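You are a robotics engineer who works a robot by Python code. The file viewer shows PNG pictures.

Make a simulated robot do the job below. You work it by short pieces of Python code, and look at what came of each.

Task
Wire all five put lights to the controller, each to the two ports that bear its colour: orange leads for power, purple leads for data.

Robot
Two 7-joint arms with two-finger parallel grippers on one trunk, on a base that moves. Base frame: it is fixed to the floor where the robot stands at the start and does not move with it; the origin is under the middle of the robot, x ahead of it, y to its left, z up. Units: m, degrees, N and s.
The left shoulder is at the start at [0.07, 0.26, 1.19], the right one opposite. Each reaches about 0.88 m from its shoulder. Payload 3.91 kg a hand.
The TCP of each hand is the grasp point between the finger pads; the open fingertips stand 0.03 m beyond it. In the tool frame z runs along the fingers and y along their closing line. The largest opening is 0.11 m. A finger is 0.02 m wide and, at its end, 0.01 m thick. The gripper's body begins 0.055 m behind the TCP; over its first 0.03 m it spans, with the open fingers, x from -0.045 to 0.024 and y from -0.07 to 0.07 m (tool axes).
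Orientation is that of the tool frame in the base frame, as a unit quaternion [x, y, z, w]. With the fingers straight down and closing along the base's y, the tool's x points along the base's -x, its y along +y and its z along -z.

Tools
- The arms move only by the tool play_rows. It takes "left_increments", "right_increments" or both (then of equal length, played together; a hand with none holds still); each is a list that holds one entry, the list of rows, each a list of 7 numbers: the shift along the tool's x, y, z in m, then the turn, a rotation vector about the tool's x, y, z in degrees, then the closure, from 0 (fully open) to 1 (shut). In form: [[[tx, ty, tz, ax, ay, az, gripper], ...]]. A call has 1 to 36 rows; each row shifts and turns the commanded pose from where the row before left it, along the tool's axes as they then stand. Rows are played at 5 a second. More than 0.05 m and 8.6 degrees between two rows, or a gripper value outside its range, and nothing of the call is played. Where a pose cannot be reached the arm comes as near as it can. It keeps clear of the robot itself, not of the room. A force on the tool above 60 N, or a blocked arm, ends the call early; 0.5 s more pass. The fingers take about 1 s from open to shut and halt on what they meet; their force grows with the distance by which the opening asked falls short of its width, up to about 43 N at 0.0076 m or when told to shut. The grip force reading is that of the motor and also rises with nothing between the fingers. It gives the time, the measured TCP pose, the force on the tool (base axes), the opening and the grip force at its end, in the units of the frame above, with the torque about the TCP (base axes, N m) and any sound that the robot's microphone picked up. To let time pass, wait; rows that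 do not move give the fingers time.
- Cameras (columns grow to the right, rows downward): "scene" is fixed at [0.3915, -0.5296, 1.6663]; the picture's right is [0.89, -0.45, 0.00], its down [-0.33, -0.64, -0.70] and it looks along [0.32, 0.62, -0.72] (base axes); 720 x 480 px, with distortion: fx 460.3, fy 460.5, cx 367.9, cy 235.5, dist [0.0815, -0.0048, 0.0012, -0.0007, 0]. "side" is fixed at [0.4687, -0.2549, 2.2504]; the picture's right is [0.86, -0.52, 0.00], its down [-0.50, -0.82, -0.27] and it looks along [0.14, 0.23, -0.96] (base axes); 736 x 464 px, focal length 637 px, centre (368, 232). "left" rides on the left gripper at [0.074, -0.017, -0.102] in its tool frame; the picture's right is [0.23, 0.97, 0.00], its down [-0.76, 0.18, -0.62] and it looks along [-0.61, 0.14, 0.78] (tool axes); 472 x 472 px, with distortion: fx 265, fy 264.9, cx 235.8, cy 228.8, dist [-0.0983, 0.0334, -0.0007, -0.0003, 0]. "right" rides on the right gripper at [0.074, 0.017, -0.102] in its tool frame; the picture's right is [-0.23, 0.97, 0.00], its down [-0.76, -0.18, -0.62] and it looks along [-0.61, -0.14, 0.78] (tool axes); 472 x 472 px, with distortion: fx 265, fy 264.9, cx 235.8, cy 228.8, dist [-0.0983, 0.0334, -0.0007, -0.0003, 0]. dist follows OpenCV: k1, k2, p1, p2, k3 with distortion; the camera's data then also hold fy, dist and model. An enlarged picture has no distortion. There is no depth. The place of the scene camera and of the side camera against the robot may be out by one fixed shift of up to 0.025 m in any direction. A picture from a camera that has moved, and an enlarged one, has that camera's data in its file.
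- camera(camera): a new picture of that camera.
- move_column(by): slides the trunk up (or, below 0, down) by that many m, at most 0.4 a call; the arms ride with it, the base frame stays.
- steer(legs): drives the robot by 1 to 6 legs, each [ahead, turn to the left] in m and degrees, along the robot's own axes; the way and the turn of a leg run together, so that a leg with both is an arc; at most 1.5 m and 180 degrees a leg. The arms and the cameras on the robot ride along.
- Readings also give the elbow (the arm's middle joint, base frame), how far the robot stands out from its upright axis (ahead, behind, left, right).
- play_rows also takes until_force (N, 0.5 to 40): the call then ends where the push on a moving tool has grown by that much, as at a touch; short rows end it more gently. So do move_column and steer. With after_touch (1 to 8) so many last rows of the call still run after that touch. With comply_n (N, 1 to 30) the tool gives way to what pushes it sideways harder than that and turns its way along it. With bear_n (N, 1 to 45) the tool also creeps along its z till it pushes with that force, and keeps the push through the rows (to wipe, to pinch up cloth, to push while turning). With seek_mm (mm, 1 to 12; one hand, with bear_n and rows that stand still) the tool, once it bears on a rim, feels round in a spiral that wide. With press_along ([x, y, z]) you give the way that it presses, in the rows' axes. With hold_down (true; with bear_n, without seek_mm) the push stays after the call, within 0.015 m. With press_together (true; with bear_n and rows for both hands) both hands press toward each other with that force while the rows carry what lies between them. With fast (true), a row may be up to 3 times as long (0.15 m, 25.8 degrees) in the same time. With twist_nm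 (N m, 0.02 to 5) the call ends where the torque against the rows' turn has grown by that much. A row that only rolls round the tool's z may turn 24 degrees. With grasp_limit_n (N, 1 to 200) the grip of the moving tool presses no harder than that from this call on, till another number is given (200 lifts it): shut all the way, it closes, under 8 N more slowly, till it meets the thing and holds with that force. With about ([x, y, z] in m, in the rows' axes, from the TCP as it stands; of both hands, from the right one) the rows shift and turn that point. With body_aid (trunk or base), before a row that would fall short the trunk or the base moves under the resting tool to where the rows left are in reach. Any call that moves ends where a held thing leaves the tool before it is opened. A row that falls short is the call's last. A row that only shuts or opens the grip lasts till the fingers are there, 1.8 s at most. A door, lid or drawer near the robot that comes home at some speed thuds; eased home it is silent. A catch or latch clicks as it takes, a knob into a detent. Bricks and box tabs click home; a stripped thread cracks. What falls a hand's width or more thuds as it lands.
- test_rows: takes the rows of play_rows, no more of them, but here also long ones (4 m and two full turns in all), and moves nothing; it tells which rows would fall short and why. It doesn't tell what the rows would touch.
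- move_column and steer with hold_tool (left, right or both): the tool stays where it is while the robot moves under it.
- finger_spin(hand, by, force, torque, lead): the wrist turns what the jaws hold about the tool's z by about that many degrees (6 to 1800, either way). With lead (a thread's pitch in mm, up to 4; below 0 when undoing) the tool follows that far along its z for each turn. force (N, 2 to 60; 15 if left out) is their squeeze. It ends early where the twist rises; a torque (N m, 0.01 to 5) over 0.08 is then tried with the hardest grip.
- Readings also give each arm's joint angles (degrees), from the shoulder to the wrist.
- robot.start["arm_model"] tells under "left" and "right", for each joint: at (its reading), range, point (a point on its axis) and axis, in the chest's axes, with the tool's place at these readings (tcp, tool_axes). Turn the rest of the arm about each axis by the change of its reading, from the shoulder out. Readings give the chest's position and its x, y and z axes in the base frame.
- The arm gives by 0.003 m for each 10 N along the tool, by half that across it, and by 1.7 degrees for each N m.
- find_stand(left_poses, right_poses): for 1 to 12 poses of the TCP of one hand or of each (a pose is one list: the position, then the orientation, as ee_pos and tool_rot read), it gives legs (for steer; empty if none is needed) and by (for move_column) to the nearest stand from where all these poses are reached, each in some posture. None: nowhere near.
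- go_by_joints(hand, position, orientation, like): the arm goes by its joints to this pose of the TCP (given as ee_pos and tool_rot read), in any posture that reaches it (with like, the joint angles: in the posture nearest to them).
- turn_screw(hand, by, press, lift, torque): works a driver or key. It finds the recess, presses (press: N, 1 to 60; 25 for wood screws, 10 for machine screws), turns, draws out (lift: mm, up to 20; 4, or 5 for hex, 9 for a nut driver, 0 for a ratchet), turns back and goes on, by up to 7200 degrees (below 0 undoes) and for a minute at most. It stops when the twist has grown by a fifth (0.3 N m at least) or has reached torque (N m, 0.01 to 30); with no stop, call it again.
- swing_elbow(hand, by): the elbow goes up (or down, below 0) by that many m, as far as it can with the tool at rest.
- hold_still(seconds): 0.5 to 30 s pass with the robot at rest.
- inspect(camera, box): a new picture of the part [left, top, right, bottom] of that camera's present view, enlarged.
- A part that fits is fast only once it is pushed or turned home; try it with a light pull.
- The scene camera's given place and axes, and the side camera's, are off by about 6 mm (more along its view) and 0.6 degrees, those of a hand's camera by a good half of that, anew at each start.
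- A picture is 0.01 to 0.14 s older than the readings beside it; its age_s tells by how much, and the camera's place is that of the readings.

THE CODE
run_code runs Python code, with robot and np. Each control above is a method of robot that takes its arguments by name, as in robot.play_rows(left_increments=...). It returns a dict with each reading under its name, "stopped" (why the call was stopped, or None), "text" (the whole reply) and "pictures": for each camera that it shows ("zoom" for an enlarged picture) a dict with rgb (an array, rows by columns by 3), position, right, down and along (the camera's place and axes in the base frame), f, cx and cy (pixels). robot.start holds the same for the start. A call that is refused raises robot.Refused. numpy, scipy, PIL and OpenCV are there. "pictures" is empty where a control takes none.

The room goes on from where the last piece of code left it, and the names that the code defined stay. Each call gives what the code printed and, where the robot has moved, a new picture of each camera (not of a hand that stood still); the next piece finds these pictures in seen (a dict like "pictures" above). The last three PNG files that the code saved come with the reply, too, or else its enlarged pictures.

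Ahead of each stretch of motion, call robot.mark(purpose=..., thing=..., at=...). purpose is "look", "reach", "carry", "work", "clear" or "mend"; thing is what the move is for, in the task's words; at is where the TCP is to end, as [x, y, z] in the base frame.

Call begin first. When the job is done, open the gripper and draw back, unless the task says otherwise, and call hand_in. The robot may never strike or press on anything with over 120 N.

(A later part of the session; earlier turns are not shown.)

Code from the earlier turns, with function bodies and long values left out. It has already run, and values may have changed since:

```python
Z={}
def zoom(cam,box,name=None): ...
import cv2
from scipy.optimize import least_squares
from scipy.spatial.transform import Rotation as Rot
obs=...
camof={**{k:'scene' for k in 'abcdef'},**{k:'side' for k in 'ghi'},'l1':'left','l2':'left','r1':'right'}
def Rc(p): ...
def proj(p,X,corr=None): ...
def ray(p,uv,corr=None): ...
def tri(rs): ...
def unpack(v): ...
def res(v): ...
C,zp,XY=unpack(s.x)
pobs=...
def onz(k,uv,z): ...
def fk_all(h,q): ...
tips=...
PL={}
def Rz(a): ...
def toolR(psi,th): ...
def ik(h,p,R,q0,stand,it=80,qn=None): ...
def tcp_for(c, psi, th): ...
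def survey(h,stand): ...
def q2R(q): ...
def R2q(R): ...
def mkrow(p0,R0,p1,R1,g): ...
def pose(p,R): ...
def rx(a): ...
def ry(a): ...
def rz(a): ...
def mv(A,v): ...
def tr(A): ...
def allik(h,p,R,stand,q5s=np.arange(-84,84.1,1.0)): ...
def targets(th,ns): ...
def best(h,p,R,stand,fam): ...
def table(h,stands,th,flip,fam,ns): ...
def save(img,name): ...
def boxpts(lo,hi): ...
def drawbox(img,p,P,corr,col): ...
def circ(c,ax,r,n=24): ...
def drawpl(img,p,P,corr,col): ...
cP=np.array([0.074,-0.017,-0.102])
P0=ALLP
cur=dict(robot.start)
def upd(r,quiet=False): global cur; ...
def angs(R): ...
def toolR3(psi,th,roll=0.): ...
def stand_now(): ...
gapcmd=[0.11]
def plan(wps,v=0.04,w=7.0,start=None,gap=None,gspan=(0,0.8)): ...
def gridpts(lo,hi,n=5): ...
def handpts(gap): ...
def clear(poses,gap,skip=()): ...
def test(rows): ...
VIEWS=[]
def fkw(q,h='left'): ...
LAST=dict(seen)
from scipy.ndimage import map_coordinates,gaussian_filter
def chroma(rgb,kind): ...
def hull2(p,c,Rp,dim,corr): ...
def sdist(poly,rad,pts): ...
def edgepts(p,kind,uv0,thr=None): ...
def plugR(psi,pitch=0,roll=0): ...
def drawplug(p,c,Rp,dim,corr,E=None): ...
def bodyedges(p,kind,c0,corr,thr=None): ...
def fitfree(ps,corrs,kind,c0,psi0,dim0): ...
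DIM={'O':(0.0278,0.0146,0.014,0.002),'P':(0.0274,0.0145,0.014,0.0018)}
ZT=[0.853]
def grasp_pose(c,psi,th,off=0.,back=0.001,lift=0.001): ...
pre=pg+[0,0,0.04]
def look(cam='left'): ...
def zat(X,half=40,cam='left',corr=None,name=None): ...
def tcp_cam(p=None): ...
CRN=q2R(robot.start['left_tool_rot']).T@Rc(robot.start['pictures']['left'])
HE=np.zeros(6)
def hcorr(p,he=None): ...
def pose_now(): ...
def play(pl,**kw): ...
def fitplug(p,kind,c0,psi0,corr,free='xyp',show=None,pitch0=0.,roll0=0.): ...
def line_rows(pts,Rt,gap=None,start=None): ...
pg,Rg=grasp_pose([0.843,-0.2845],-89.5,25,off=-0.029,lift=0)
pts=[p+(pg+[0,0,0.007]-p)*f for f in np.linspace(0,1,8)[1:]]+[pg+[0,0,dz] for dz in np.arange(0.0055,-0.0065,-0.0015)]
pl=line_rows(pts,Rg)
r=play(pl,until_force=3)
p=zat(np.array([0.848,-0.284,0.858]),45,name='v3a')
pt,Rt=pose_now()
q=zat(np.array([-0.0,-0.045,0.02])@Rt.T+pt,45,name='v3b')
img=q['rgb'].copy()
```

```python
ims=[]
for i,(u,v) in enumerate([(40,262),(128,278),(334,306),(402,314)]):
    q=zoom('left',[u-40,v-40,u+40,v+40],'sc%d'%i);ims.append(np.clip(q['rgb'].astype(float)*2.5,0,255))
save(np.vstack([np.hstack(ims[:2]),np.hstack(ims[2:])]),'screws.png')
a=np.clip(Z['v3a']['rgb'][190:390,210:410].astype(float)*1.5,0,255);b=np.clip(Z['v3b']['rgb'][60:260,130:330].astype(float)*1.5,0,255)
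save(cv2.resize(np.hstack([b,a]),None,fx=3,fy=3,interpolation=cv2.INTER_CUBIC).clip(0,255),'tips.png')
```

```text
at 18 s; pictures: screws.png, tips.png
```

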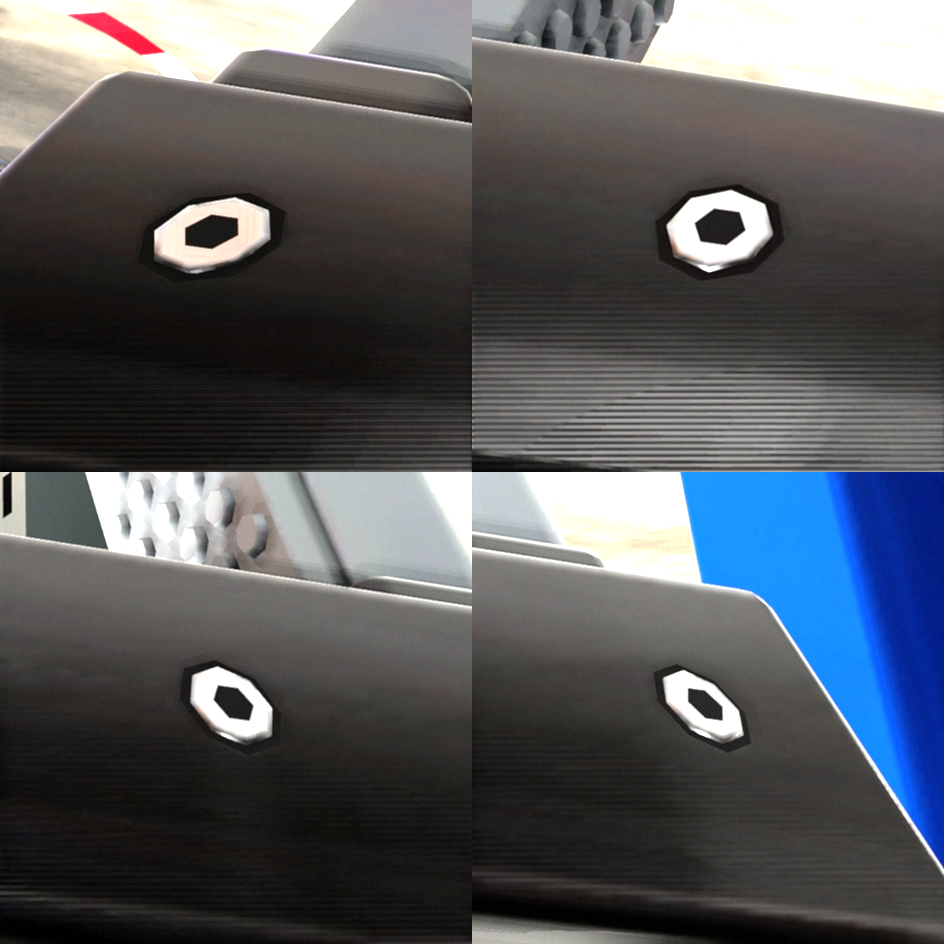

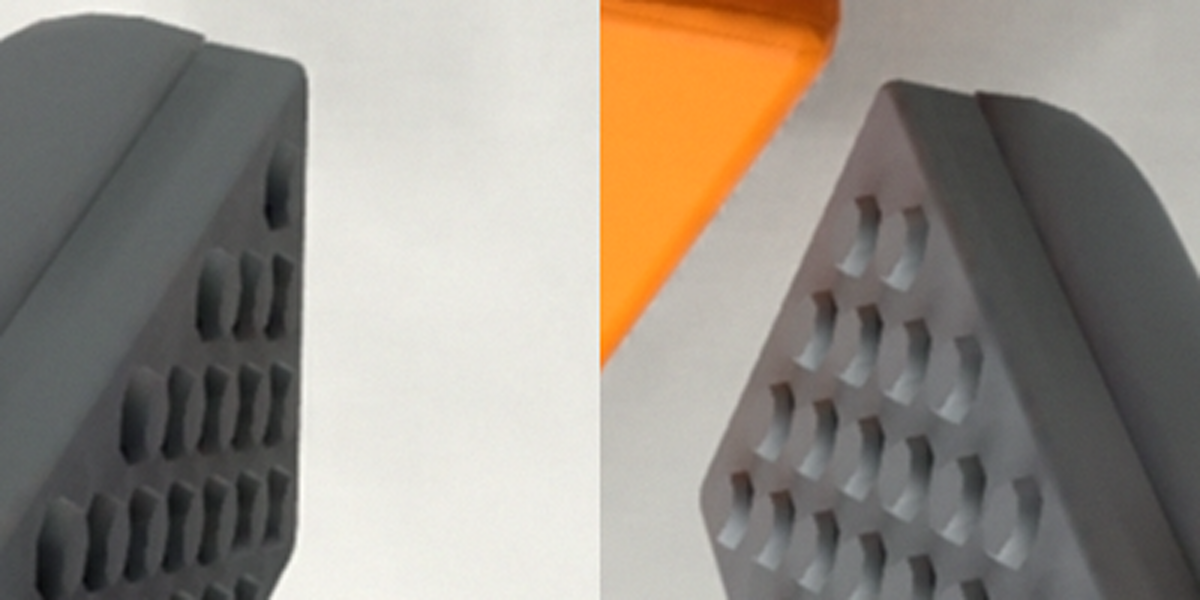

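```python
def rectify(p,c,corr,half=0.028,res=10):
    n=int(2*half*1000*res)+1;g=np.linspace(-half,half,n);A,B=np.meshgrid(g,g)   # image: right=-y, down=-z
    X=np.c_[np.full(n*n,c[0]),c[1]-A.ravel(),c[2]-B.ravel()];uv=proj(p,X,corr).astype(np.float32)-0.5
    return cv2.remap(p['rgb'],uv[:,0].reshape(n,n),uv[:,1].reshape(n,n),cv2.INTER_LINEAR,borderValue=(0,0,0))
SQ=[9.5]
def findport(p,c,corr,kind,search=9,show=None):
    """returns the port's centre on the plane x=c[0], the half size of its grey plate, the share of good edge points"""
    c=np.array(c,float);res=10;im=rectify(p,c,corr).astype(np.float32);n=im.shape[0];mid=n//2
    mn=gaussian_filter(im.min(2),1.0);col=gaussian_filter((im[...,2]-im[...,1]) if kind=='D' else (im[...,0]-im[...,2]),1.0)
    h=140;g=np.abs(np.arange(-h,h+1))/res;M=np.maximum(g[:,None],g[None]);s=SQ[0]
    T1=((M<s)&(M>s-2.2))*1.-((M>s)&(M<s+2.2))*0.8;T2=((M>s)&(M<s+2))*1.-((M<s)&(M>s-2.2))*1.0
    sc=cv2.matchTemplate(mn,T1.astype(np.float32),cv2.TM_CCORR)+cv2.matchTemplate(np.clip(col,0,90),T2.astype(np.float32),cv2.TM_CCORR)
    m=sc.shape[0]//2;k=search*res;sub=sc[m-k:m+k+1,m-k:m+k+1];iy,ix=np.unravel_index(sub.argmax(),sub.shape);cx,cy=mid+ix-k,mid+iy-k
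    F=mn-0.6*np.clip(col,0,200);t=np.arange(-18,18.1,0.5);out=[];good=0;tot=0
    for ax,sg in ((0,1),(0,-1),(1,1),(1,-1)):
        vals=[]
        for a in np.arange(-80,81,5):
            nrm=sg*(s*res+t);xs,ys=((cx+nrm,cy+a+0*t) if ax==0 else (cx+a+0*t,cy+nrm))
            pr=map_coordinates(F,[ys,xs],order=1);pm=map_coordinates(mn,[ys,xs],order=1);pc=map_coordinates(col,[ys,xs],order=1);gr=-np.gradient(gaussian_filter(pr,2));i=int(gr[10:-10].argmax())+10;tot+=1
            if pm[i-10]>55 and pc[i+10]>18 and pc[i-10]<0.5*pc[i+10] and pm[i-10]>pm[i+10]+12:
                w=np.clip(gr[i-8:i+9]-0.3*gr[i],0,None);vals.append((a,s*res+(w*t[i-8:i+9]).sum()/w.sum()))
        if len(vals)>=5:
            V=np.array(vals);md=np.median(V[:,1]);V=V[np.abs(V[:,1]-md)<4];good+=len(V);out.append(V[:,1].mean() if len(V)>=4 else np.nan)
        else: out.append(np.nan)
    o=np.array(out)/res;hx=(o[0]+o[1])/2;hy=(o[2]+o[3])/2;hs=np.nanmean([hx,hy]) if np.isfinite([hx,hy]).any() else s
    dx=np.nanmean([o[0]-hs,hs-o[1]]) if np.isnan(hx) else (o[0]-o[1])/2;dy=np.nanmean([o[2]-hs,hs-o[3]]) if np.isnan(hy) else (o[2]-o[3])/2
    ex,ey=(cx-mid)/res+dx,(cy-mid)/res+dy
    if show is not None:
        v=np.clip(im*1.4,0,255).astype(np.uint8).copy();u0,v0=mid+ex*res,mid+ey*res
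        if np.isfinite(u0+v0): cv2.rectangle(v,(int(u0-hs*res),int(v0-hs*res)),(int(u0+hs*res),int(v0+hs*res)),(0,255,0),1);cv2.drawMarker(v,(int(u0),int(v0)),(0,255,0),0,12)
        show.append(v)
    return c+np.array([0,-ex,-ey])/1000,(round(float(hx),2),round(float(hy),2)),round(good/tot,2)
S=[]
for n,p in VIEWS[0]['items'][:4]: print(n,findport(p,P0[n],None,'D',show=S),P0[n])
for n,k in (('LP_white','d'),('CD_green','d'),('CP_red','e'),('LP_green','e')): print(n,findport(Z[k],P0[n],C['scene'],n[1],show=S),P0[n])
save(cv2.resize(np.vstack([np.hstack(S[:4]),np.hstack(S[4:])]),None,fx=0.5,fy=0.5,interpolation=cv2.INTER_AREA),'ports.png')
```

```text
CD_green (array([ 0.8835, -0.1224,  0.9237]), (10.44, nan), 0.75) [ 0.8835 -0.1214  0.9271]
CD_white (array([ 0.8835, -0.0805,  0.9235]), (10.46, nan), 0.75) [ 0.8835 -0.0783  0.9269]
CD_blue (array([0.8826, 0.0038, 0.9234]), (10.52, nan), 0.75) [0.8826 0.006  0.9271]
CD_yellow (array([0.8828, 0.0474, 0.9217]), (nan, nan), 0.5) [0.8828 0.0487 0.927 ]
LP_white (array([ 0.8843, -0.1604,  1.0503]), (10.63, 10.66), 1.0) [ 0.8843 -0.16    1.0506]
CD_green (array([ 0.8835, -0.1204,  0.9257]), (nan, nan), 0.5) [ 0.8835 -0.1214  0.9271]
CP_red (array([0.8825, 0.245 , 0.9261]), (10.7, 10.71), 0.52) [0.8825 0.2452 0.9259]
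LP_green (array([0.8842, 0.1085, 1.0492]), (10.7, 10.71), 1.0) [0.8842 0.1085 1.0492]
at 18 s; pictures: ports.png
```

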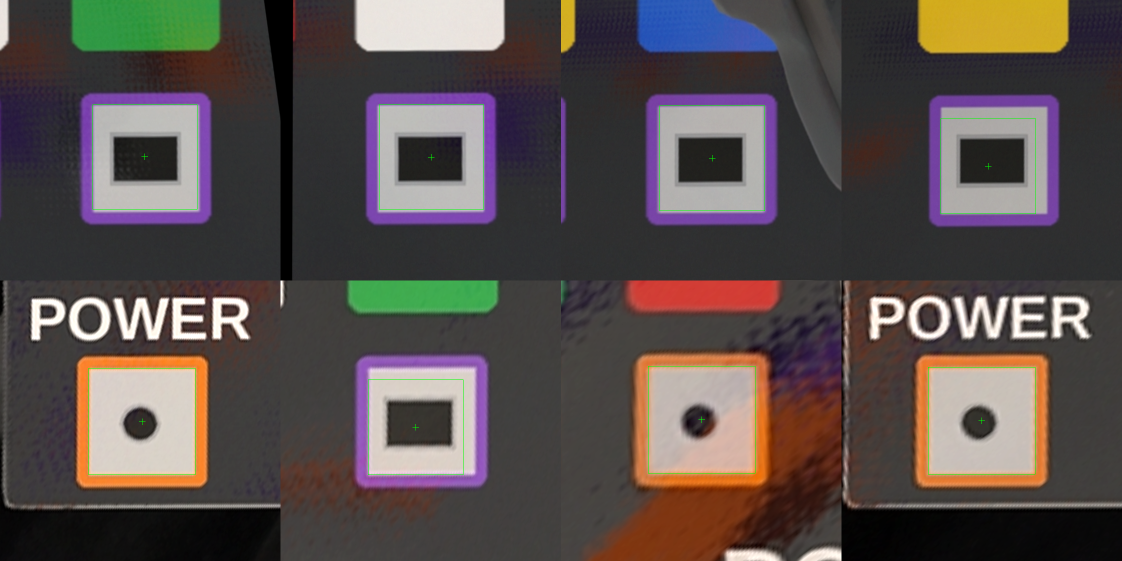

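```python
SQ[0]=10.6
OBS=[]  # (point name, picture meta, uv, camera key, view id, sigma in mm)
def meta(p): return {k:v for k,v in p.items() if k!='rgb'}
def addport(n,p,cam,vid,corr,sig=0.15,guess=None,show=None):
    c,hs,g=findport(p,P0[n] if guess is None else guess,corr,n[1],show=show)
    if np.isfinite(c).all() and g>0.3: OBS.append((n,meta(p),proj(p,c,corr),cam,vid,sig))
    return c,hs,g
def addplug(n,p,cam,vid,corr,c0,psi0,sig=0.2):
    c,a,e=fitplug(p,n[0],c0,psi0,corr,'xyzp');OBS.append((n,meta(p),proj(p,c,corr),cam,vid,sig));return c,a,e
for n,o in pobs.items():
    for k in o:
        c,hs,g=findport(Z[k],P0[n],C[camof[k]],n[1])
        if np.isfinite(c).all() and g>0.6 and np.abs(c-P0[n]).max()<0.002: OBS.append((n,meta(Z[k]),proj(Z[k],c,C[camof[k]]),camof[k],None,0.3))
        else: OBS.append((n,meta(Z[k]),np.array(o[k],float),camof[k],None,0.6))
for n,o in obs.items():
    for k,uv in o.items():
        try:
            c,a,e=addplug(n,Z[k],camof[k],0 if camof[k]=='left' else None,C[camof[k]],PL[n][0],PL[n][1],0.3)
            if np.linalg.norm(OBS[-1][2]-uv)>6 or e>0.2: OBS.pop();print('drop',n,k)
        except Exception as e: print(n,k,e)
for n,p in VIEWS[0]['items']: print(n,addport(n,p,'left',1,None) if n in P0 else addplug(n,p,'left',1,None,PL[n][0],PL[n][1]))
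for n,p in VIEWS[1]['items']: print(n,addplug(n,p,'left',2,None,PL[n][0],PL[n][1]))
print(addplug('O5R',Z['v3a'],'left',3,None,PL['O5R'][0],-90))
TOBS=[('s1',-1,'sc0',(211,231)),('s2',-1,'sc1',(248,226)),('s2',1,'sc2',(233,231)),('s1',1,'sc3',(233,232)),('fn',-1,'v3b',(232.3,80)),('ff',-1,'v3b',(228.5,247)),('fn',1,'v3a',(307.7,212.7)),('ff',1,'v3a',(242,355))]
TOBS=[(a,s,meta(Z[k]),np.array(uv)+0.5,0.0856) for a,s,k,uv in TOBS]
def intool(p):
    q=dict(p);q['position']=cP;q['right'],q['down'],q['along']=CRN.T;return q
def BA(verbose=True):
    global HE,C,PT
    pn=sorted({o[0] for o in OBS});vids=sorted({o[4] for o in OBS if o[4] is not None})
    X=np.array([PT.get(n,P0[n] if n in P0 else PL[n.split('#')[0]][0]) for n in pn]);nv=len(vids)
    def un(v):
        CC={'scene':(v[6:9]+v[24:27],v[9:12]),'side':(v[12:15]+v[24:27],v[15:18]),'right':(v[18:21],v[21:24])}
        return v[:6],CC,v[27:35],v[35:35+6*nv].reshape(-1,6),v[35+6*nv:].reshape(-1,3)
    def f(v):
        he,CC,g,V,X=un(v);r=[]
        for n,p,uv,cam,vid,sig in OBS:
            x=X[pn.index(n)]
            if cam=='left': a,b=hcorr(p,he);w=V[vids.index(vid)];cr=(a+w[:3],b+w[3:])
            else: cr=CC[cam]
            sc=p['f']/((x-p['position'])@p['along'])/1000;r+=list((proj(p,x,cr)-uv)/sc/sig)
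        for a,s,p,uv,gap in TOBS:
            x={'s1':[g[0],s*g[1],g[3]],'s2':[g[0],s*g[2],g[3]],'fn':[g[4],s*(gap/2+g[5]),g[6]],'ff':[-g[4],s*(gap/2+g[5]),g[6]]}[a];q=intool(p)
            sc=p['f']/((np.array(x)-cP)@CRN[:,2])/1000;r+=list((proj(q,np.array(x),(he[:3],he[3:]))-uv)/sc/0.15)
        r+=[(g[0]-0.024)/0.0007,(g[4]-0.01)/0.001,g[5]/0.0005,(g[6]-0.03)/0.0005]
        r+=list(he[:3]/0.0025)+list(he[3:]/np.radians(0.25))+list(v[24:27]/0.012)+list(v[18:21]/0.0025)+list(v[21:24]/np.radians(0.25))
        for i in (6,12): r+=list(v[i:i+3]/0.004)+list(v[i+3:i+6]/np.radians(0.35))
        r+=list((V[:,:3]/0.0005).ravel())+list((V[:,3:]/np.radians(0.1)).ravel())
        r+=[(X[i,2]-g[7])/0.0003 for i,n in enumerate(pn) if n not in P0]
        for grp in 'CL':
            I=[i for i,n in enumerate(pn) if n in P0 and n[0]==grp];Y=X[I];A=np.c_[np.ones(len(I)),Y[:,1]]
            r+=list((Y[:,2]-Y[:,2].mean())/0.0002)+list((Y[:,0]-A@np.linalg.lstsq(A,Y[:,0],rcond=None)[0])/0.0002)
        return np.array(r)
    v0=np.r_[HE,np.zeros(18),-0.008,-0.007,-0.01,0.024,0.045,0.025,-0.063,0.01,0,0.03,0.857,np.zeros(6*nv),X.ravel()]
    s=least_squares(f,v0,loss='soft_l1',x_scale=0.001);he,CC,g,V,X=un(s.x);HE=he.copy();C.update(CC);PT=dict(zip(pn,X))
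    sd=np.sqrt(np.diag(np.linalg.inv(s.jac.T@s.jac)))
    if verbose: print('rms',np.sqrt(np.mean(s.fun**2)),'HE mm',he[:3]*1000,'deg',np.degrees(he[3:]),'sd',sd[:3]*1000,np.degrees(sd[3:6]),'\ng',g,sd[27:35],'\nV',np.c_[V[:,:3]*1000,np.degrees(V[:,3:])].round(2))
    return g
PT={};g=BA()
for n in sorted(PT): print(n,PT[n])
```

```text
code32:27: RuntimeWarning: Mean of empty slice
  dx=np.nanmean([o[0]-hs,hs-o[1]]) if np.isnan(hx) else (o[0]-o[1])/2;dy=np.nanmean([o[2]-hs,hs-o[3]]) if np.isnan(hy) else (o[2]-o[3])/2
drop P1R a
CD_green (array([ 0.8835, -0.1226,  0.9235]), (10.62, 10.71), 1.0)
CD_white (array([ 0.8835, -0.0804,  0.9232]), (10.62, 10.71), 1.0)
CD_blue (array([0.8826, 0.004 , 0.9232]), (10.69, 10.68), 1.0)
CD_yellow (array([0.8828, 0.0462, 0.9229]), (10.65, 10.71), 1.0)
P5R (array([ 0.813 , -0.1992,  0.858 ]), array([-90.5433,   0.    ,   0.    ]), 0.03690942256185373)
P4R (array([ 0.7512, -0.1112,  0.863 ]), array([-66.6287,   0.    ,   0.    ]), 0.05726534279346266)
O5R (array([ 0.8413, -0.2852,  0.8595]), array([-89.5166,   0.    ,   0.    ]), 0.050231429696356925)
O5R (array([ 0.843 , -0.2842,  0.8554]), array([-89.5419,   0.    ,   0.    ]), 0.044886872238135)
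P3R (array([ 0.7044, -0.2822,  0.8585]), array([-82.9378,   0.    ,   0.    ]), 0.0772877178329324)
(array([ 0.8423, -0.283 ,  0.8559]), array([-89.4215,   0.    ,   0.    ]), 0.049340722507920154)
rms 0.5882850509618082 HE mm [-1.1549  4.9707 -1.7669] deg [-0.2073 -0.2556  0.1871] sd [0.5964 0.3529 0.9189] [0.0953 0.1415 0.0909] 
g [ 0.0235  0.0459  0.0252 -0.0649  0.01    0.0011  0.0299  0.8567] [0.0007 0.0008 0.0005 0.0008 0.0001 0.0003 0.0005 0.0009] 
V [[ 0.14  0.25 -0.23  0.09 -0.01  0.03]
 [-0.51 -0.28  0.21 -0.04  0.02 -0.04]
 [-0.02 -0.01  0.01 -0.    0.04  0.04]
 [ 0.23  0.02  0.07 -0.   -0.02  0.02]]
CD_blue [0.8891 0.0096 0.9246]
CD_green [ 0.8896 -0.1192  0.9246]
CD_red [ 0.8893 -0.0332  0.9246]
CD_white [ 0.8894 -0.0762  0.9246]
CD_yellow [0.889  0.0523 0.9246]
CP_blue [0.8888 0.1208 0.9246]
CP_green [0.8882 0.2934 0.9246]
CP_red [0.8883 0.2504 0.9246]
CP_white [0.8885 0.2071 0.9246]
CP_yellow [0.8886 0.1641 0.9246]
LD_blue [ 0.8892 -0.0736  1.0496]
LD_green [0.8889 0.0618 1.0496]
LD_red [0.8881 0.3323 1.0496]
LD_white [ 0.8896 -0.2084  1.0496]
LD_yellow [0.8886 0.1972 1.0496]
LP_blue [ 0.8891 -0.0236  1.0496]
LP_green [0.8888 0.1118 1.0496]
LP_red [0.888  0.3827 1.0496]
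LP_white [ 0.8895 -0.1585  1.0496]
LP_yellow [0.8884 0.2473 1.0496]
O1L [0.4917 0.3794 0.8568]
O1R [ 0.4947 -0.2039  0.8566]
O2L [0.5429 0.3885 0.8567]
O2R [ 0.5463 -0.1669  0.8568]
O3L [0.6716 0.3875 0.8568]
O3R [ 0.6563 -0.1915  0.8565]
O4L [0.7154 0.3698 0.8567]
O4R [ 0.7184 -0.1683  0.8565]
O5L [0.8469 0.2978 0.8568]
O5R [ 0.8489 -0.2864  0.8567]
P1L [0.5752 0.473  0.8567]
P1R [ 0.5262 -0.0887  0.8568]
P2L [0.5943 0.3182 0.8567]
P2R [ 0.6148 -0.2653  0.857 ]
P3L [0.6421 0.292  0.8568]
P3R [ 0.7067 -0.287   0.8566]
P4L [0.6776 0.4637 0.8567]
P4R [ 0.7586 -0.1082  0.8567]
P5L [0.8298 0.3876 0.8567]
P5R [ 0.8187 -0.1971  0.8568]
at 18 s; pictures: none, as the robot has not moved
```

```python
for n in P0: P0[n]=PT[n].copy()
for n in PL: PL[n]=(PT[n].copy(),PL[n][1])
OBST={'table':((0.468,-0.35,0.8),(0.96,1.3,0.850)),'ctrl':((0.888,-0.152,0.85),(0.96,0.326,0.975)),'lights':((0.888,-0.239,1.030),(0.96,0.413,1.12)),'board':((0.955,-0.28,0.85),(1.0,0.455,1.15))}
p=Z['v3a'];c,a,e=fitplug(p,'O',PT['O5R'],-89.5,hcorr(p));print(c,a,e)
pg,Rg=grasp_pose(c,a[0],25,off=-0.029,lift=0);p,_=pose_now();print(pg,p)
pts=[np.r_[(p[:2]+pg[:2])/2,p[2]+0.0005],np.r_[pg[:2],p[2]-0.0005]]+[pg+[0,0,dz] for dz in (0.010,0.007,0.005,0.0035,0.002,0.001,0,-0.001,-0.002,-0.003,-0.004)]
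pl=line_rows(pts,Rg);print(clear(pl[1],0.086))
r=play(pl,until_force=4)
```

```text
[ 0.8487 -0.2869  0.8567] [-90.6756   0.       0.    ] 0.07147606677711077
[ 0.8198 -0.2728  0.8816] [ 0.8135 -0.2696  0.8954]
[('fing-table', 0.0), ('wrist-lights', 0.0112), ('neck-lights', 0.0291), ('rail-lights', 0.0324)]
t 21.1 stop: stopped in row 12 (left hand): the force on the tool changed by as much as was asked; the commanded pose now lies on the row's line, as far along as the tool got p [ 0.8198 -0.2734  0.8819] psi,th,roll [-90.3  24.7   0.1] F [0.4, -0.4, -0.4] gap 0.0855 0.1 q [33.4, 8.4, 57.7, 57.4, -5.3, -80.6, -79.9] chest [0.0845, -0.0477, 1.4131]
   target err mm [-0.1 -0.5  4.3] read-cam [ 1.2 -1.  -1.4]
at 21 s; pictures: scene, left, side
```

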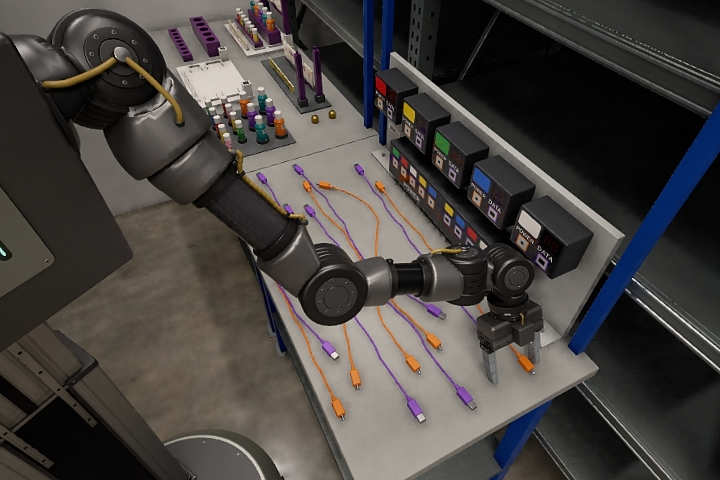

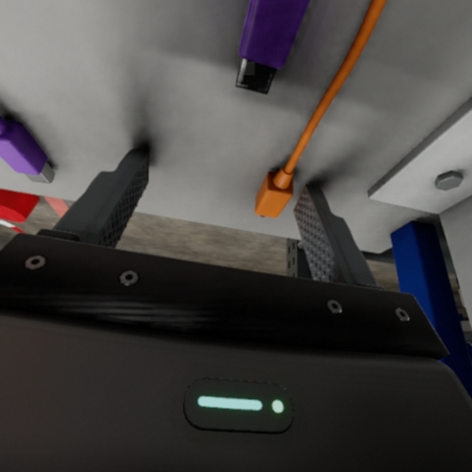

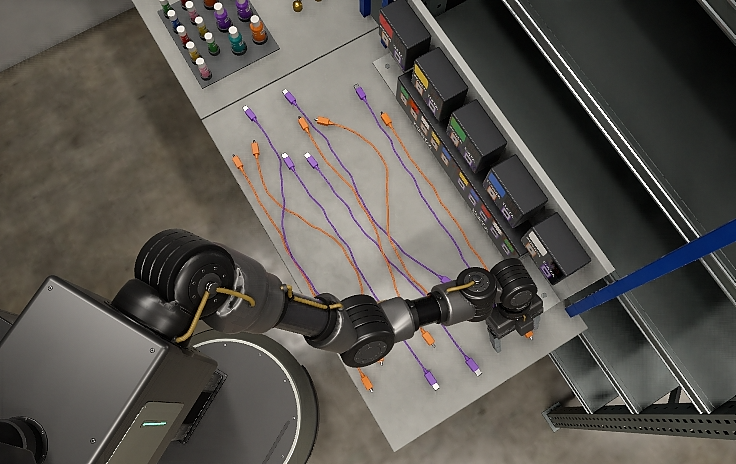

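```python
def close_rows(dz=0.):
    p,R=pose_now();g0=gapcmd[0];gs=list(np.arange(g0-0.012,0.016,-0.012))+[0.012,0.0,0.0]
    rows=[[0.]*6+[float(1-g/0.11)] for g in gs];rows[0][:3]=[float(x) for x in R.T@np.array([0,0,dz])]
    return rows,None,0.0
def inhand(kind,show='inhand.png',guess=None,free='xyzptr'):
    """plug pose in a frame at the TCP that is level with the plug's nominal lie (x along the plug, z up)"""
    pt,Rt=pose_now();th=HELD['th'];Rl=toolR(0,th)
    g=np.array([0.03*np.sin(np.radians(th))+0.001,0,-(0.03*np.cos(np.radians(th))+0.0105*np.sin(np.radians(th))+0.001-0.007)]) if guess is None else guess
    p=zat(pt+Rt@Rl.T@g,42,corr=hcorr(LAST['left']),name='inhand');q=dict(p)
    q['position']=Rl@(cP+HE[:3]);q['right'],q['down'],q['along']=(Rl@Rot.from_rotvec(HE[3:]).as_matrix()@CRN).T
    return q,g
HELD={'th':25}
robot.mark(purpose='reach',thing='orange power lead, right plug',at=[float(x) for x in pg])
r=play(close_rows(0.0005))
q,g=inhand('O');print(g,fitplug(q,'O',g,0,None,'xyp',show='inhand.png'),fitplug(q,'O',g,0,None,'xyzpt'))
```

```text
t 23.9 stop: None p [ 0.8201 -0.2735  0.8818] psi,th,roll [-90.3  24.7  -0.1] F [-0.7, -0.1, -1.0] gap 0.0139 43.0 q [33.5, 8.5, 57.7, 57.1, -5.3, -80.7, -79.9] chest [0.0845, -0.0478, 1.4131]
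[ 0.0137  0.     -0.0256] (array([ 0.0123,  0.0009, -0.0256]), array([1.5161, 0.    , 0.    ]), 0.2123784020025184) (array([ 0.0252,  0.0024, -0.0343]), array([-2.3292,  6.2598,  0.    ]), 0.12862923488011574)
at 24 s; pictures: scene, left, side, inhand.png
```

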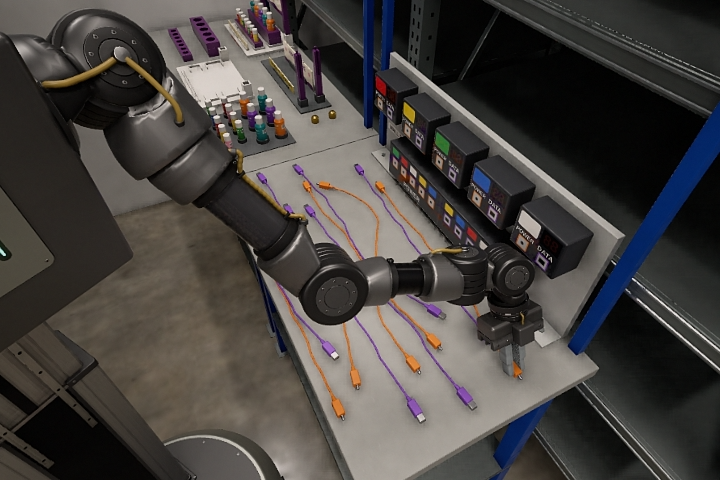

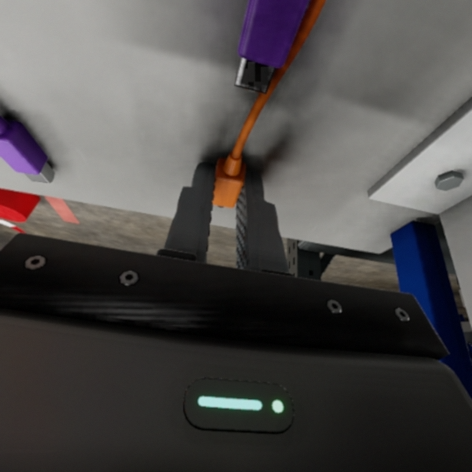

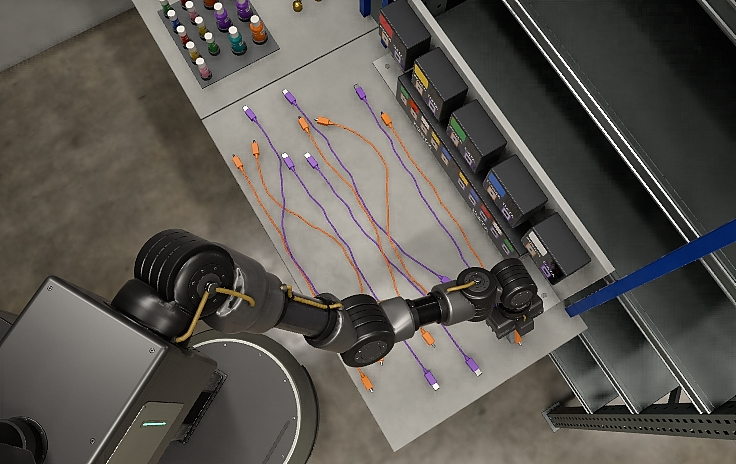

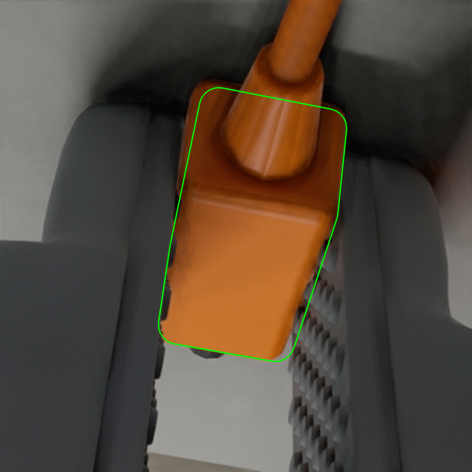

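```python
TIP={'O':0.0105,'P':0.013}
def fitheld(q,kind,g,free='x',pitch=0.,show=None):
    E,cen,sc=bodyedges(q,kind,np.array(g),None);full=np.r_[np.array(g)*1000,0,pitch,0];idx=['xyzptr'.index(k) for k in free]
    def mk(x): v=full.copy();v[idx]=x;return v
    c,d=ray(q,cen);full[0]=1000*(c+d*(g[2]-c[2])/d[2])[0]
    L,W,H,r_=DIM[kind];u0=proj(q,g);ey=proj(q,np.array(g)+[0,0.001,0])-u0;ex=proj(q,np.array(g)+[0.001,0,0])-u0
    B=np.linalg.solve(np.c_[ex,ey],(E-cen).T).T
    keep=((B[:,0]>0)&(np.abs(B[:,1])<3.8))|((B[:,0]<-10)&(np.abs(B[:,1])<6.3));Ek=E[keep]
    def f(x): v=mk(x);return sdist(*hull2(q,v[:3]/1000,plugR(*v[3:]),DIM[kind],None),Ek)/sc
    x=full[idx]
    for s_ in (0.8,0.3,0.12): s=least_squares(f,x,loss='cauchy',f_scale=s_);x=s.x
    v=mk(x);c=v[:3]/1000;Rp=plugR(*v[3:]);fr=B[keep][:,0]>0
    if show:
        img=drawplug(q,c,Rp,DIM[kind],None)
        if kind=='O':
            for xx,rr in ((L/2+TIP[kind]-0.002,0.00275),(L/2+TIP[kind],0.0015)): drawpl(img,q,circ(c+Rp@[xx,0,0],Rp[:,0],rr),None,(0,255,255))
        else: drawbox(img,q,boxpts((L/2,-0.006,-0.004),(L/2+TIP[kind],0.006,0.004))@Rp.T+c,None,(0,255,255))
        save(img,show)
    return c,v[4],np.round([np.median(s.fun[fr]),np.percentile(s.fun[~fr],25) if (~fr).any() else 0],2)
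zc=0.857-pose_now()[0][2];g2=np.array([0.013,0,zc]);print(zc)
print(fitheld(q,'O',g2,'x',show='inhand.png'),fitheld(q,'O',g2,'xz'))
REF={'table':q}
look('scene');a=zat(pose_now()[0]+[0,-0.013,-0.025],40,'scene',C['scene']);save(a['rgb'],'sc.png')
```

```text
-0.02483859270722011
(array([ 0.011 ,  0.    , -0.0248]), np.float64(0.0), array([-0.02,  0.  ])) (array([ 0.0259,  0.    , -0.0339]), np.float64(0.0), array([-0.01,  0.  ]))
at 24 s; pictures: inhand.png, sc.png
```

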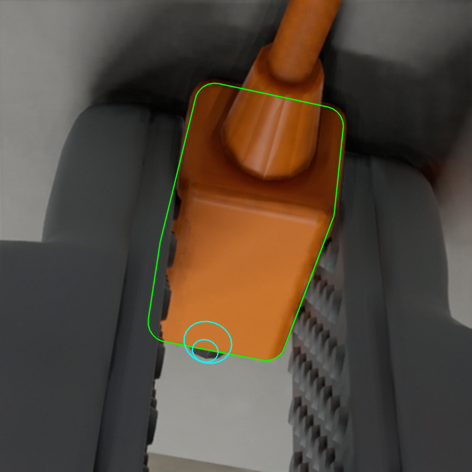

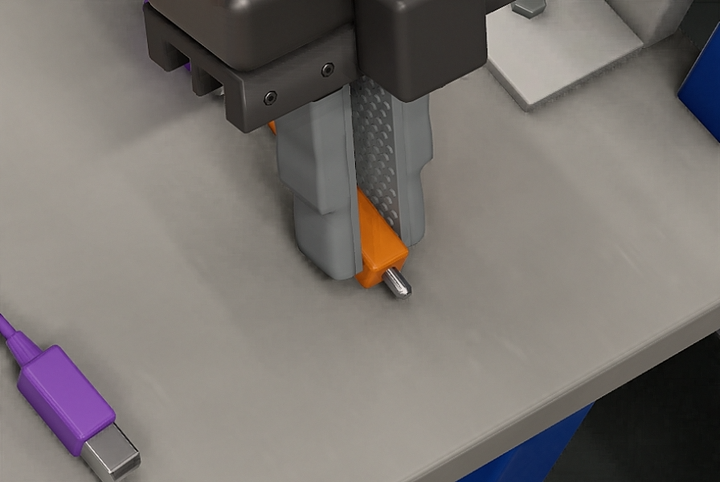

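```python
for n in ['O1R','O2R','O3R','O4R','O5R','P1R','P2R','P3R','P4R','P5R']:
    k,a,b=tips[n];d=np.array([np.cos(np.radians(PL[n][1])),np.sin(np.radians(PL[n][1])),0]);print(n,round((onz(k,a,0.857)-PT[n])@d*1000,1),round((onz(k,b,0.857)-PT[n])@d*1000,1),end='; ')
p=Z['v1O5R'];c,d=ray(p,(147,233),hcorr(p));print('\nO5R tip',(c+d*(0.857-c[2])/d[2]-PT['O5R'])*1000)
p=Z['v1c'];
for uv in [(76,256),(115,313)]:
    c,d=ray(p,uv,hcorr(p));print(Rz(66.5)@(c+d*(0.8605-c[2])/d[2]-PT['P4R'])*1000)
HELD.update(kind='O',c=np.array([0.011,0,-0.0248]),pitch=0.)
def pre_pose(port,stand=0.02):
    k=HELD['kind'];tip=HELD['c']+[DIM[k][0]/2+TIP[k],0,0];return P0[port]-tip-[stand,0,0]
pp=pre_pose('CP_red');p,_=pose_now()
pl=plan([(p[0]-0.005,p[1],0.96,-88,25),(0.78,-0.2,1.0,-60,25),(0.77,0.0,1.01,-15,25),(0.775,0.22,0.99,0,25),(0.79,pp[1],pp[2]+0.005,0,25),(*pp,0,25)],v=0.035)
print(pp,len(pl[0]),clear(pl[1],0.014),test(pl[0]))
```

```text
O1R 22.0 -22.5; O2R 22.8 -22.9; O3R 22.1 -22.8; O4R 21.8 -22.7; O5R 21.7 -22.6; P1R 26.5 -22.5; P2R 25.1 -22.9; P3R 26.0 -23.8; P4R 25.5 -23.0; P5R 25.8 -23.5; 
O5R tip [ -0.2718 -22.5811   0.2876]
[25.3706 -4.7167  3.8479]
[25.0507  6.1821  3.8479]
[0.8329 0.2504 0.9494] 22 [('wrist-lights', 0.0138), ('rail-lights', 0.0153), ('fing-table', 0.0189), ('neck-lights', 0.03)] every row is in reach
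at 24 s; pictures: scene, side
```

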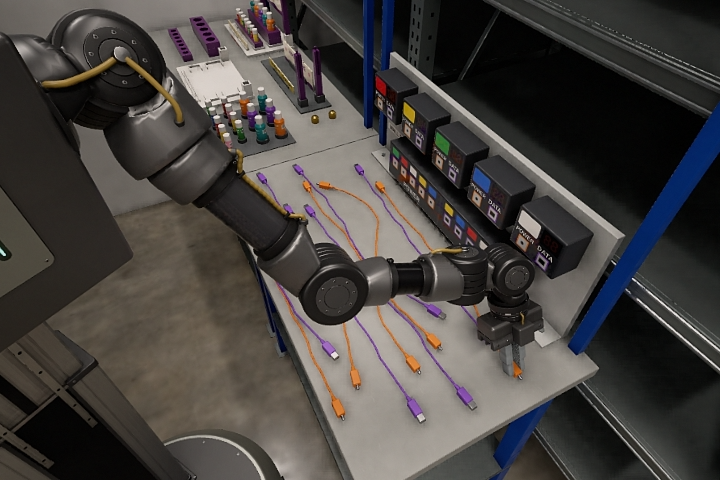

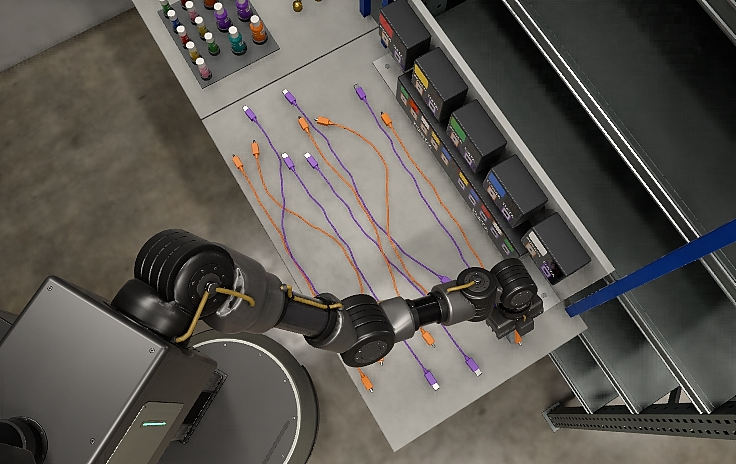

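```python
TIP={'O':0.0088,'P':0.012}
robot.mark(purpose='carry',thing='orange lead plug to controller POWER red',at=[float(x) for x in pp])
r=play(pl)
q,g=inhand('O');print(fitheld(q,'O',HELD['c'],'x',show='inhand.png'))
S=[]
for n in ('CP_red','CP_green','CP_white'):
    p=zat(P0[n],40,corr=hcorr(LAST['left']),name='p'+n);print(n,findport(p,P0[n],hcorr(p),'P',show=S),P0[n])
save(np.hstack(S),'ports.png')
```

```text
t 28.8 stop: None p [0.8315 0.2492 0.9509] psi,th,roll [ 0.2 25.1  0.1] F [0.2, -0.6, -0.6] gap 0.0139 43.3 q [14.6, 22.3, 98.5, 84.7, 18.4, -84.7, -59.3] chest [0.0846, -0.0477, 1.4131]
   target err mm [-1.4 -1.2  1.6] read-cam [-0.8 -0.1 -1. ]
(array([ 0.0108,  0.    , -0.0248]), np.float64(0.0), array([ 0.47, -0.81]))
CP_red (array([0.8883, 0.2494, 0.9248]), (nan, 10.86), 0.53) [0.8883 0.2504 0.9246]
CP_green (array([0.8882, 0.2926, 0.9244]), (nan, nan), 0.33) [0.8882 0.2934 0.9246]
CP_white (array([0.8885, 0.2063, 0.9249]), (10.61, 10.86), 1.0) [0.8885 0.2071 0.9246]
at 29 s; pictures: scene, left, side, inhand.png, ports.png
```

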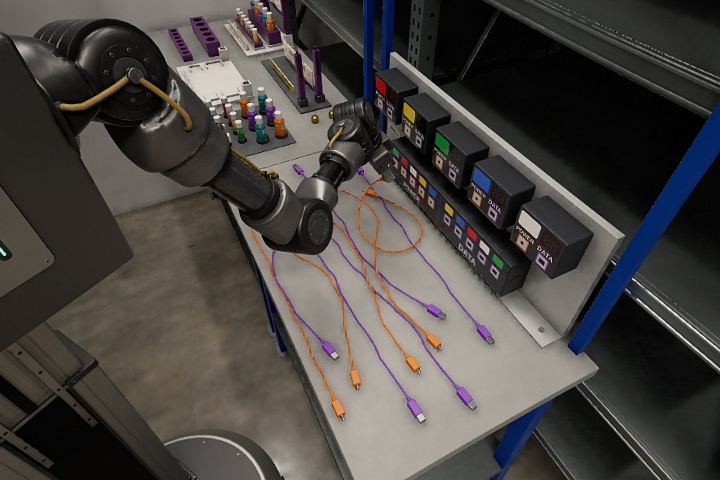

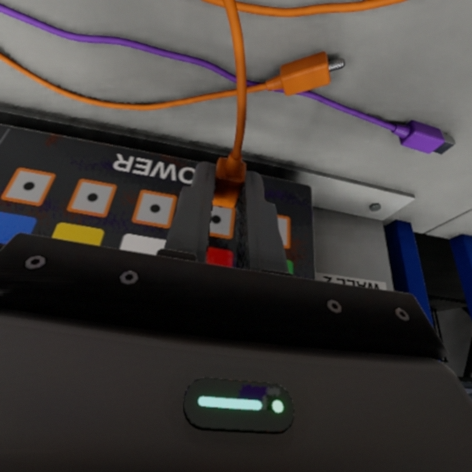

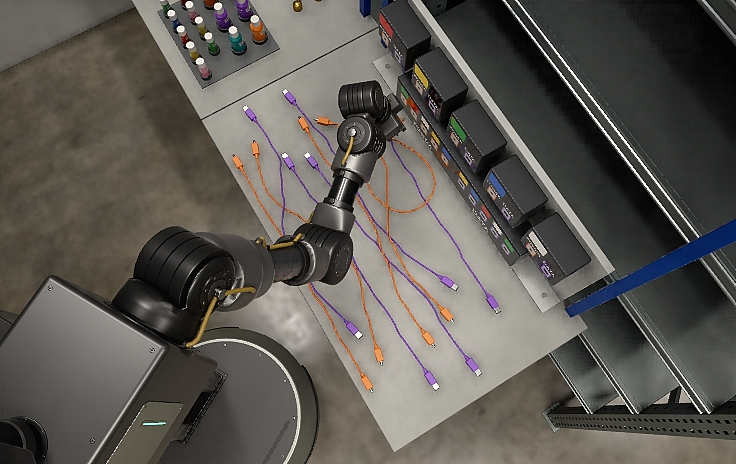

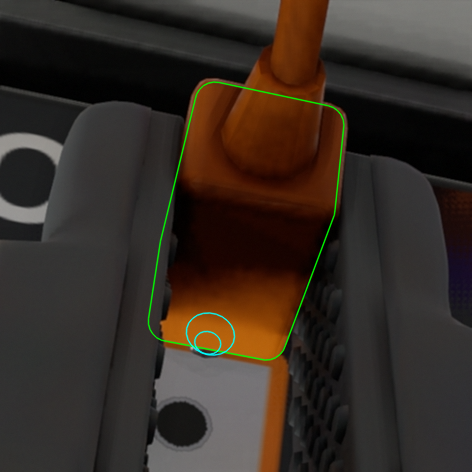

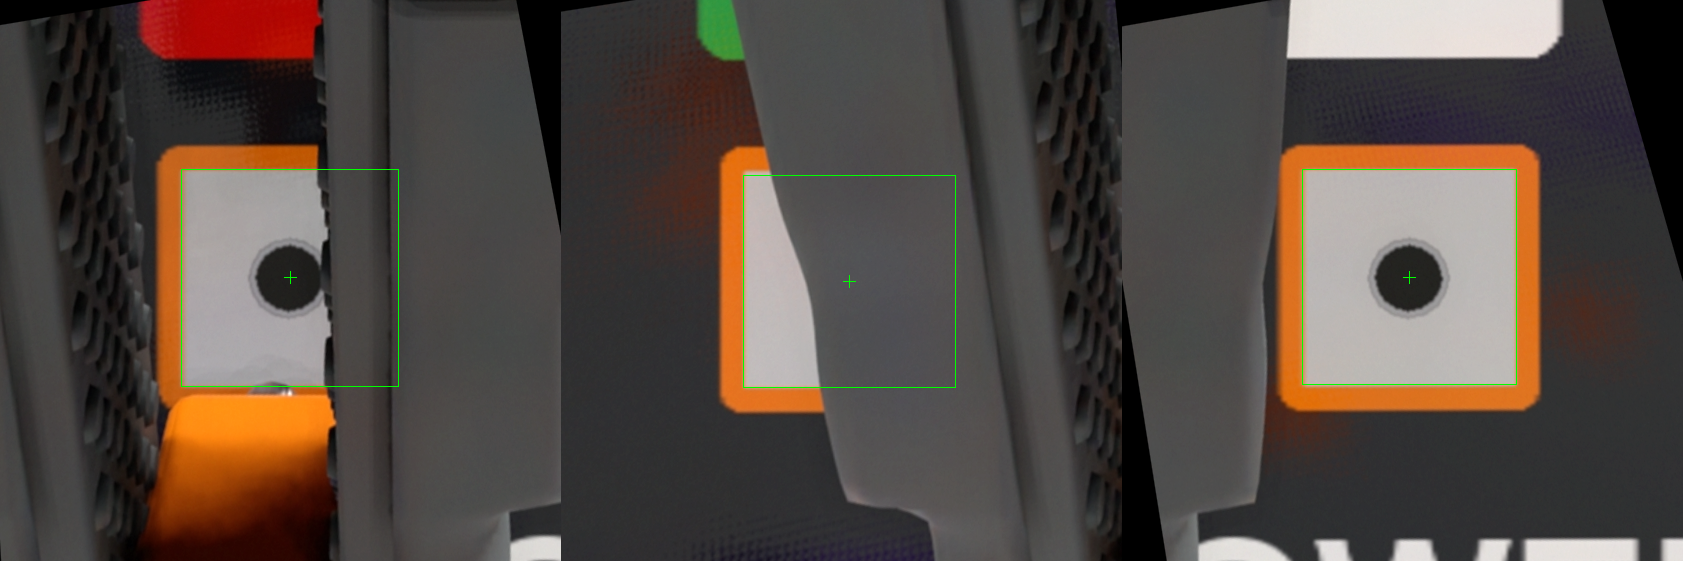

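```python
def heldworld(pose=None):
    pt,Rt=pose_now() if pose is None else pose;Rw=Rt@toolR(0,HELD['th']).T;k=HELD['kind'];Rp=Rw@plugR(0,HELD['pitch'])
    c=pt+Rw@HELD['c'];return c+Rp@[DIM[k][0]/2+TIP[k],0,0],Rp
BIAS=np.zeros(3)
def insert_rows(port,over=0.003,psi=0.15,step=0.0015):
    k=HELD['kind'];Rt=toolR(psi,HELD['th']-HELD['pitch']);tip,_=heldworld((np.zeros(3),Rt));p,_=pose_now()
    face=np.array(port)+BIAS-tip;d0=face[0]-p[0];a=np.array([np.cos(np.radians(psi)),np.sin(np.radians(psi)),0])
    ds=list(np.linspace(-d0,-0.004,max(2,int(np.ceil((d0-0.004)/0.0045)))+1)[1:])+list(np.arange(-0.002,TIP[k]+over,step));pts=[]
    for i,d in enumerate(ds):
        t=face+a*d
        if i==0: t[1:]=0.3*p[1:]+0.7*t[1:]
        pts.append(t)
    rows,poses,g=line_rows(pts[:2],Rt);r2,p2,_=line_rows(pts[2:],Rt,start=poses[-1])
    return rows+r2,poses+p2,g
def depth(port):
    tip,Rp=heldworld();print('   tip - port mm',np.round((tip-port)*1000,2),'F',cur['left_force'],'T',cur['left_torque'])
port=np.array([0.8883,0.2494,0.9248]);depth(port)
pl=insert_rows(port);print(len(pl[0]),clear(pl[1][-1:],0.014))
robot.mark(purpose='work',thing='orange lead plug into controller POWER red',at=[float(x) for x in pl[1][-1][0]])
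r=play(pl,until_force=8);depth(port);print(r['text'][-400:])
q,g=inhand('O');print(fitheld(q,'O',HELD['c'],'x',show='inhand.png'))
```

```text
tip - port mm [-23.05  -0.05   1.39] F [0.2, -0.6, -0.6] T [0.03, 0.0, 0.0]
15 [('fing-ctrl', 0.0), ('box-lights', 0.0095), ('rail-lights', 0.0298), ('neck-lights', 0.039)]
t 32.0 stop: stopped in row 13 (left hand): the force on the tool changed by as much as was asked; the commanded pose now lies on the row's line, as far along as the tool got p [0.8582 0.2518 0.9501] psi,th,roll [ 0.4 24.7  0. ] F [0.3, 1.7, -0.6] gap 0.0139 43.1 q [14.8, 25.8, 96.6, 78.1, 18.7, -81.8, -57.4] chest [0.0843, -0.0477, 1.4131]
   target err mm [-7.9  2.5  0.5] read-cam [-0.1 -2.7 -1.2]
   tip - port mm [3.45 2.67 0.32] F [0.3, 1.7, -0.6] T [0.03, 0.0, 0.09]
 up): [-0.924, 0.016]
robot x, y, heading: [0.081, -0.0489, -60.5]
stands out: [0.42, 0.284, 0.848, 0.414]
chest position: [0.0843, -0.0477, 1.4131]
chest axes: [[0.4926, -0.8703, 0.0001], [0.8703, 0.4926, 0.0001], [-0.0001, 0.0001, 1.0]]
stopped in row 13 (left hand): the force on the tool changed by as much as was asked; the commanded pose now lies on the row's line, as far along as the tool got
(array([ 0.0107,  0.    , -0.0248]), np.float64(0.0), array([0.05, 0.04]))
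at 32 s; pictures: scene, left, side, inhand.png
```

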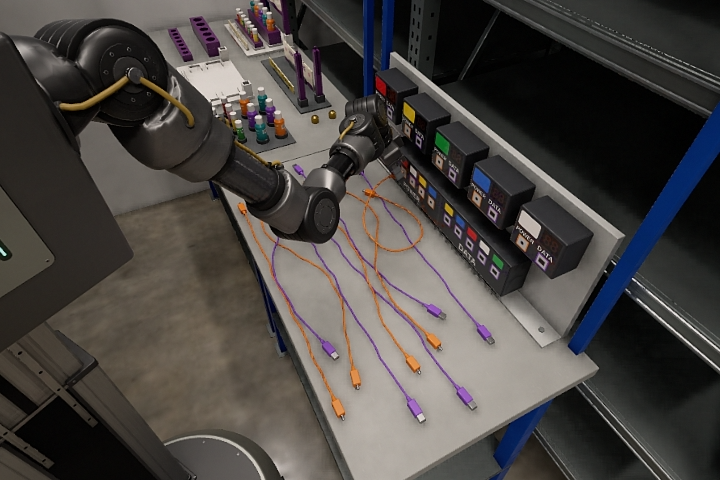

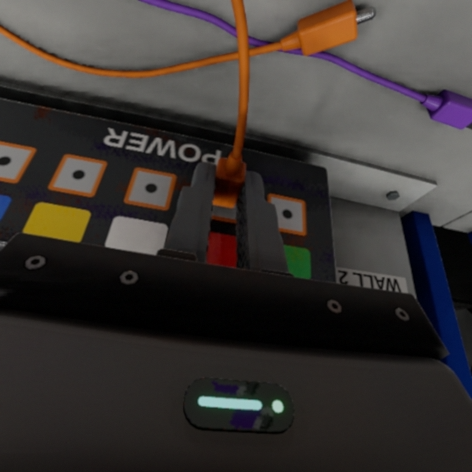

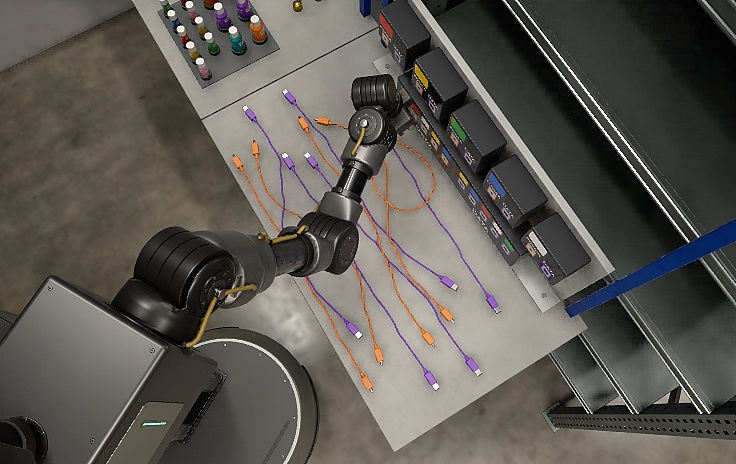

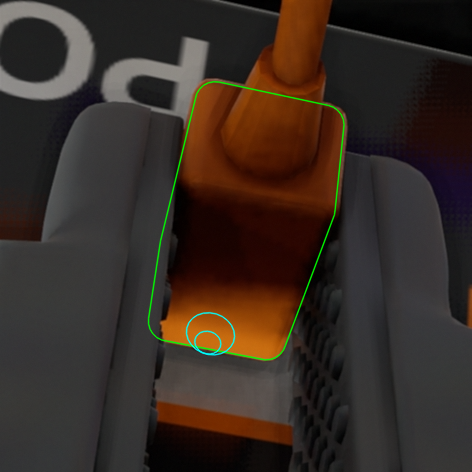

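```python
import warnings;warnings.filterwarnings('ignore')
VID=[10];FIX={}
def visible(n):
    b=LAST['left'];cr=hcorr(b);X=P0[n]
    if (X-b['position'])@b['along']<0.05: return False
    u,v=proj(b,X,cr);return 18<u<454 and 15<v<236+(u-15)*0.148-6
def panelfix(names=None,show=None,store=False,quiet=False):
    b=LAST['left'];cr0=hcorr(b);M=[];VID[0]+=1
    ns=[n for n in P0 if visible(n)] if names is None else names
    ns=sorted(ns,key=lambda n:np.linalg.norm(P0[n]-b['position']))[:7];S=[]
    for n in ns:
        p=zat(P0[n],40,corr=cr0);c,hs,g=findport(p,P0[n],cr0,n[1],search=5,show=S)
        if np.isfinite(c).all() and g>0.3 and np.isfinite(hs).any() and abs(np.nanmean(hs)-10.7)<0.4:
            sg=(0.08 if np.isfinite(hs).all() else 0.25);M.append((n,p,proj(p,c,cr0),sg))
            if store: OBS.append((n,meta(p),proj(p,c,cr0),'left',VID[0],sg*1.3))
    c0,R0_=np.array(b['position']),Rc(b);rd=np.array(cur['left_ee_pos'])-tcp_cam()[0]
    def f(x):
        cr=(cr0[0]+x[:3]/1000,cr0[1]+np.radians(x[3:]));r=[]
        for n,p,uv,sg in M: r+=list((proj(p,P0[n],cr)-uv)/(p['f']/((P0[n]-c0)@p['along'])/1000)/sg)
        return np.r_[r,(x[:3]-rd*500)/0.8,x[3:]/0.13]
    s=least_squares(f,np.zeros(6),loss='soft_l1');x=s.x;dR=Rot.from_rotvec(np.radians(x[3:])).as_matrix();pt,Rt=tcp_cam()
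    pos=c0+x[:3]/1000+dR@(pt-c0);FIX.update(b=b,pose=(pos,dR@Rt))
    if not quiet: print('   fix',[m[0] for m in M],'dTCP mm',np.round((pos-pt)*1000,2),'rot',x[3:].round(2),'res',np.round(s.fun[:-6],1))
    if show and S: save(cv2.resize(np.hstack(S),None,fx=0.4,fy=0.4,interpolation=cv2.INTER_AREA),show)
    return pos,dR@Rt
def pose_now():
    if FIX.get('b') is LAST['left']: return FIX['pose']
    p,R=tcp_cam();return (p+np.array(cur['left_ee_pos']))/2,R
panelfix(show='ports.png',store=True);depth(P0['CP_red'])
look('scene');a=zat(P0['CP_red'],40,'scene',C['scene']);save(a['rgb'],'sc.png')
look('side');a=zat(P0['CP_red'],39,'side',C['side']);save(a['rgb'],'sd.png')
```

```text
fix ['CP_white', 'CP_green', 'CP_yellow'] dTCP mm [ 0.76 -1.48 -0.66] rot [ 0.04 -0.02  0.03] res [-0.8 -0.5  0.1  0.2  0.5  0.3]
   tip - port mm [ 4.23  0.2  -0.11] F [0.3, 1.7, -0.6] T [0.03, 0.0, 0.09]
at 32 s; pictures: ports.png, sc.png, sd.png
```

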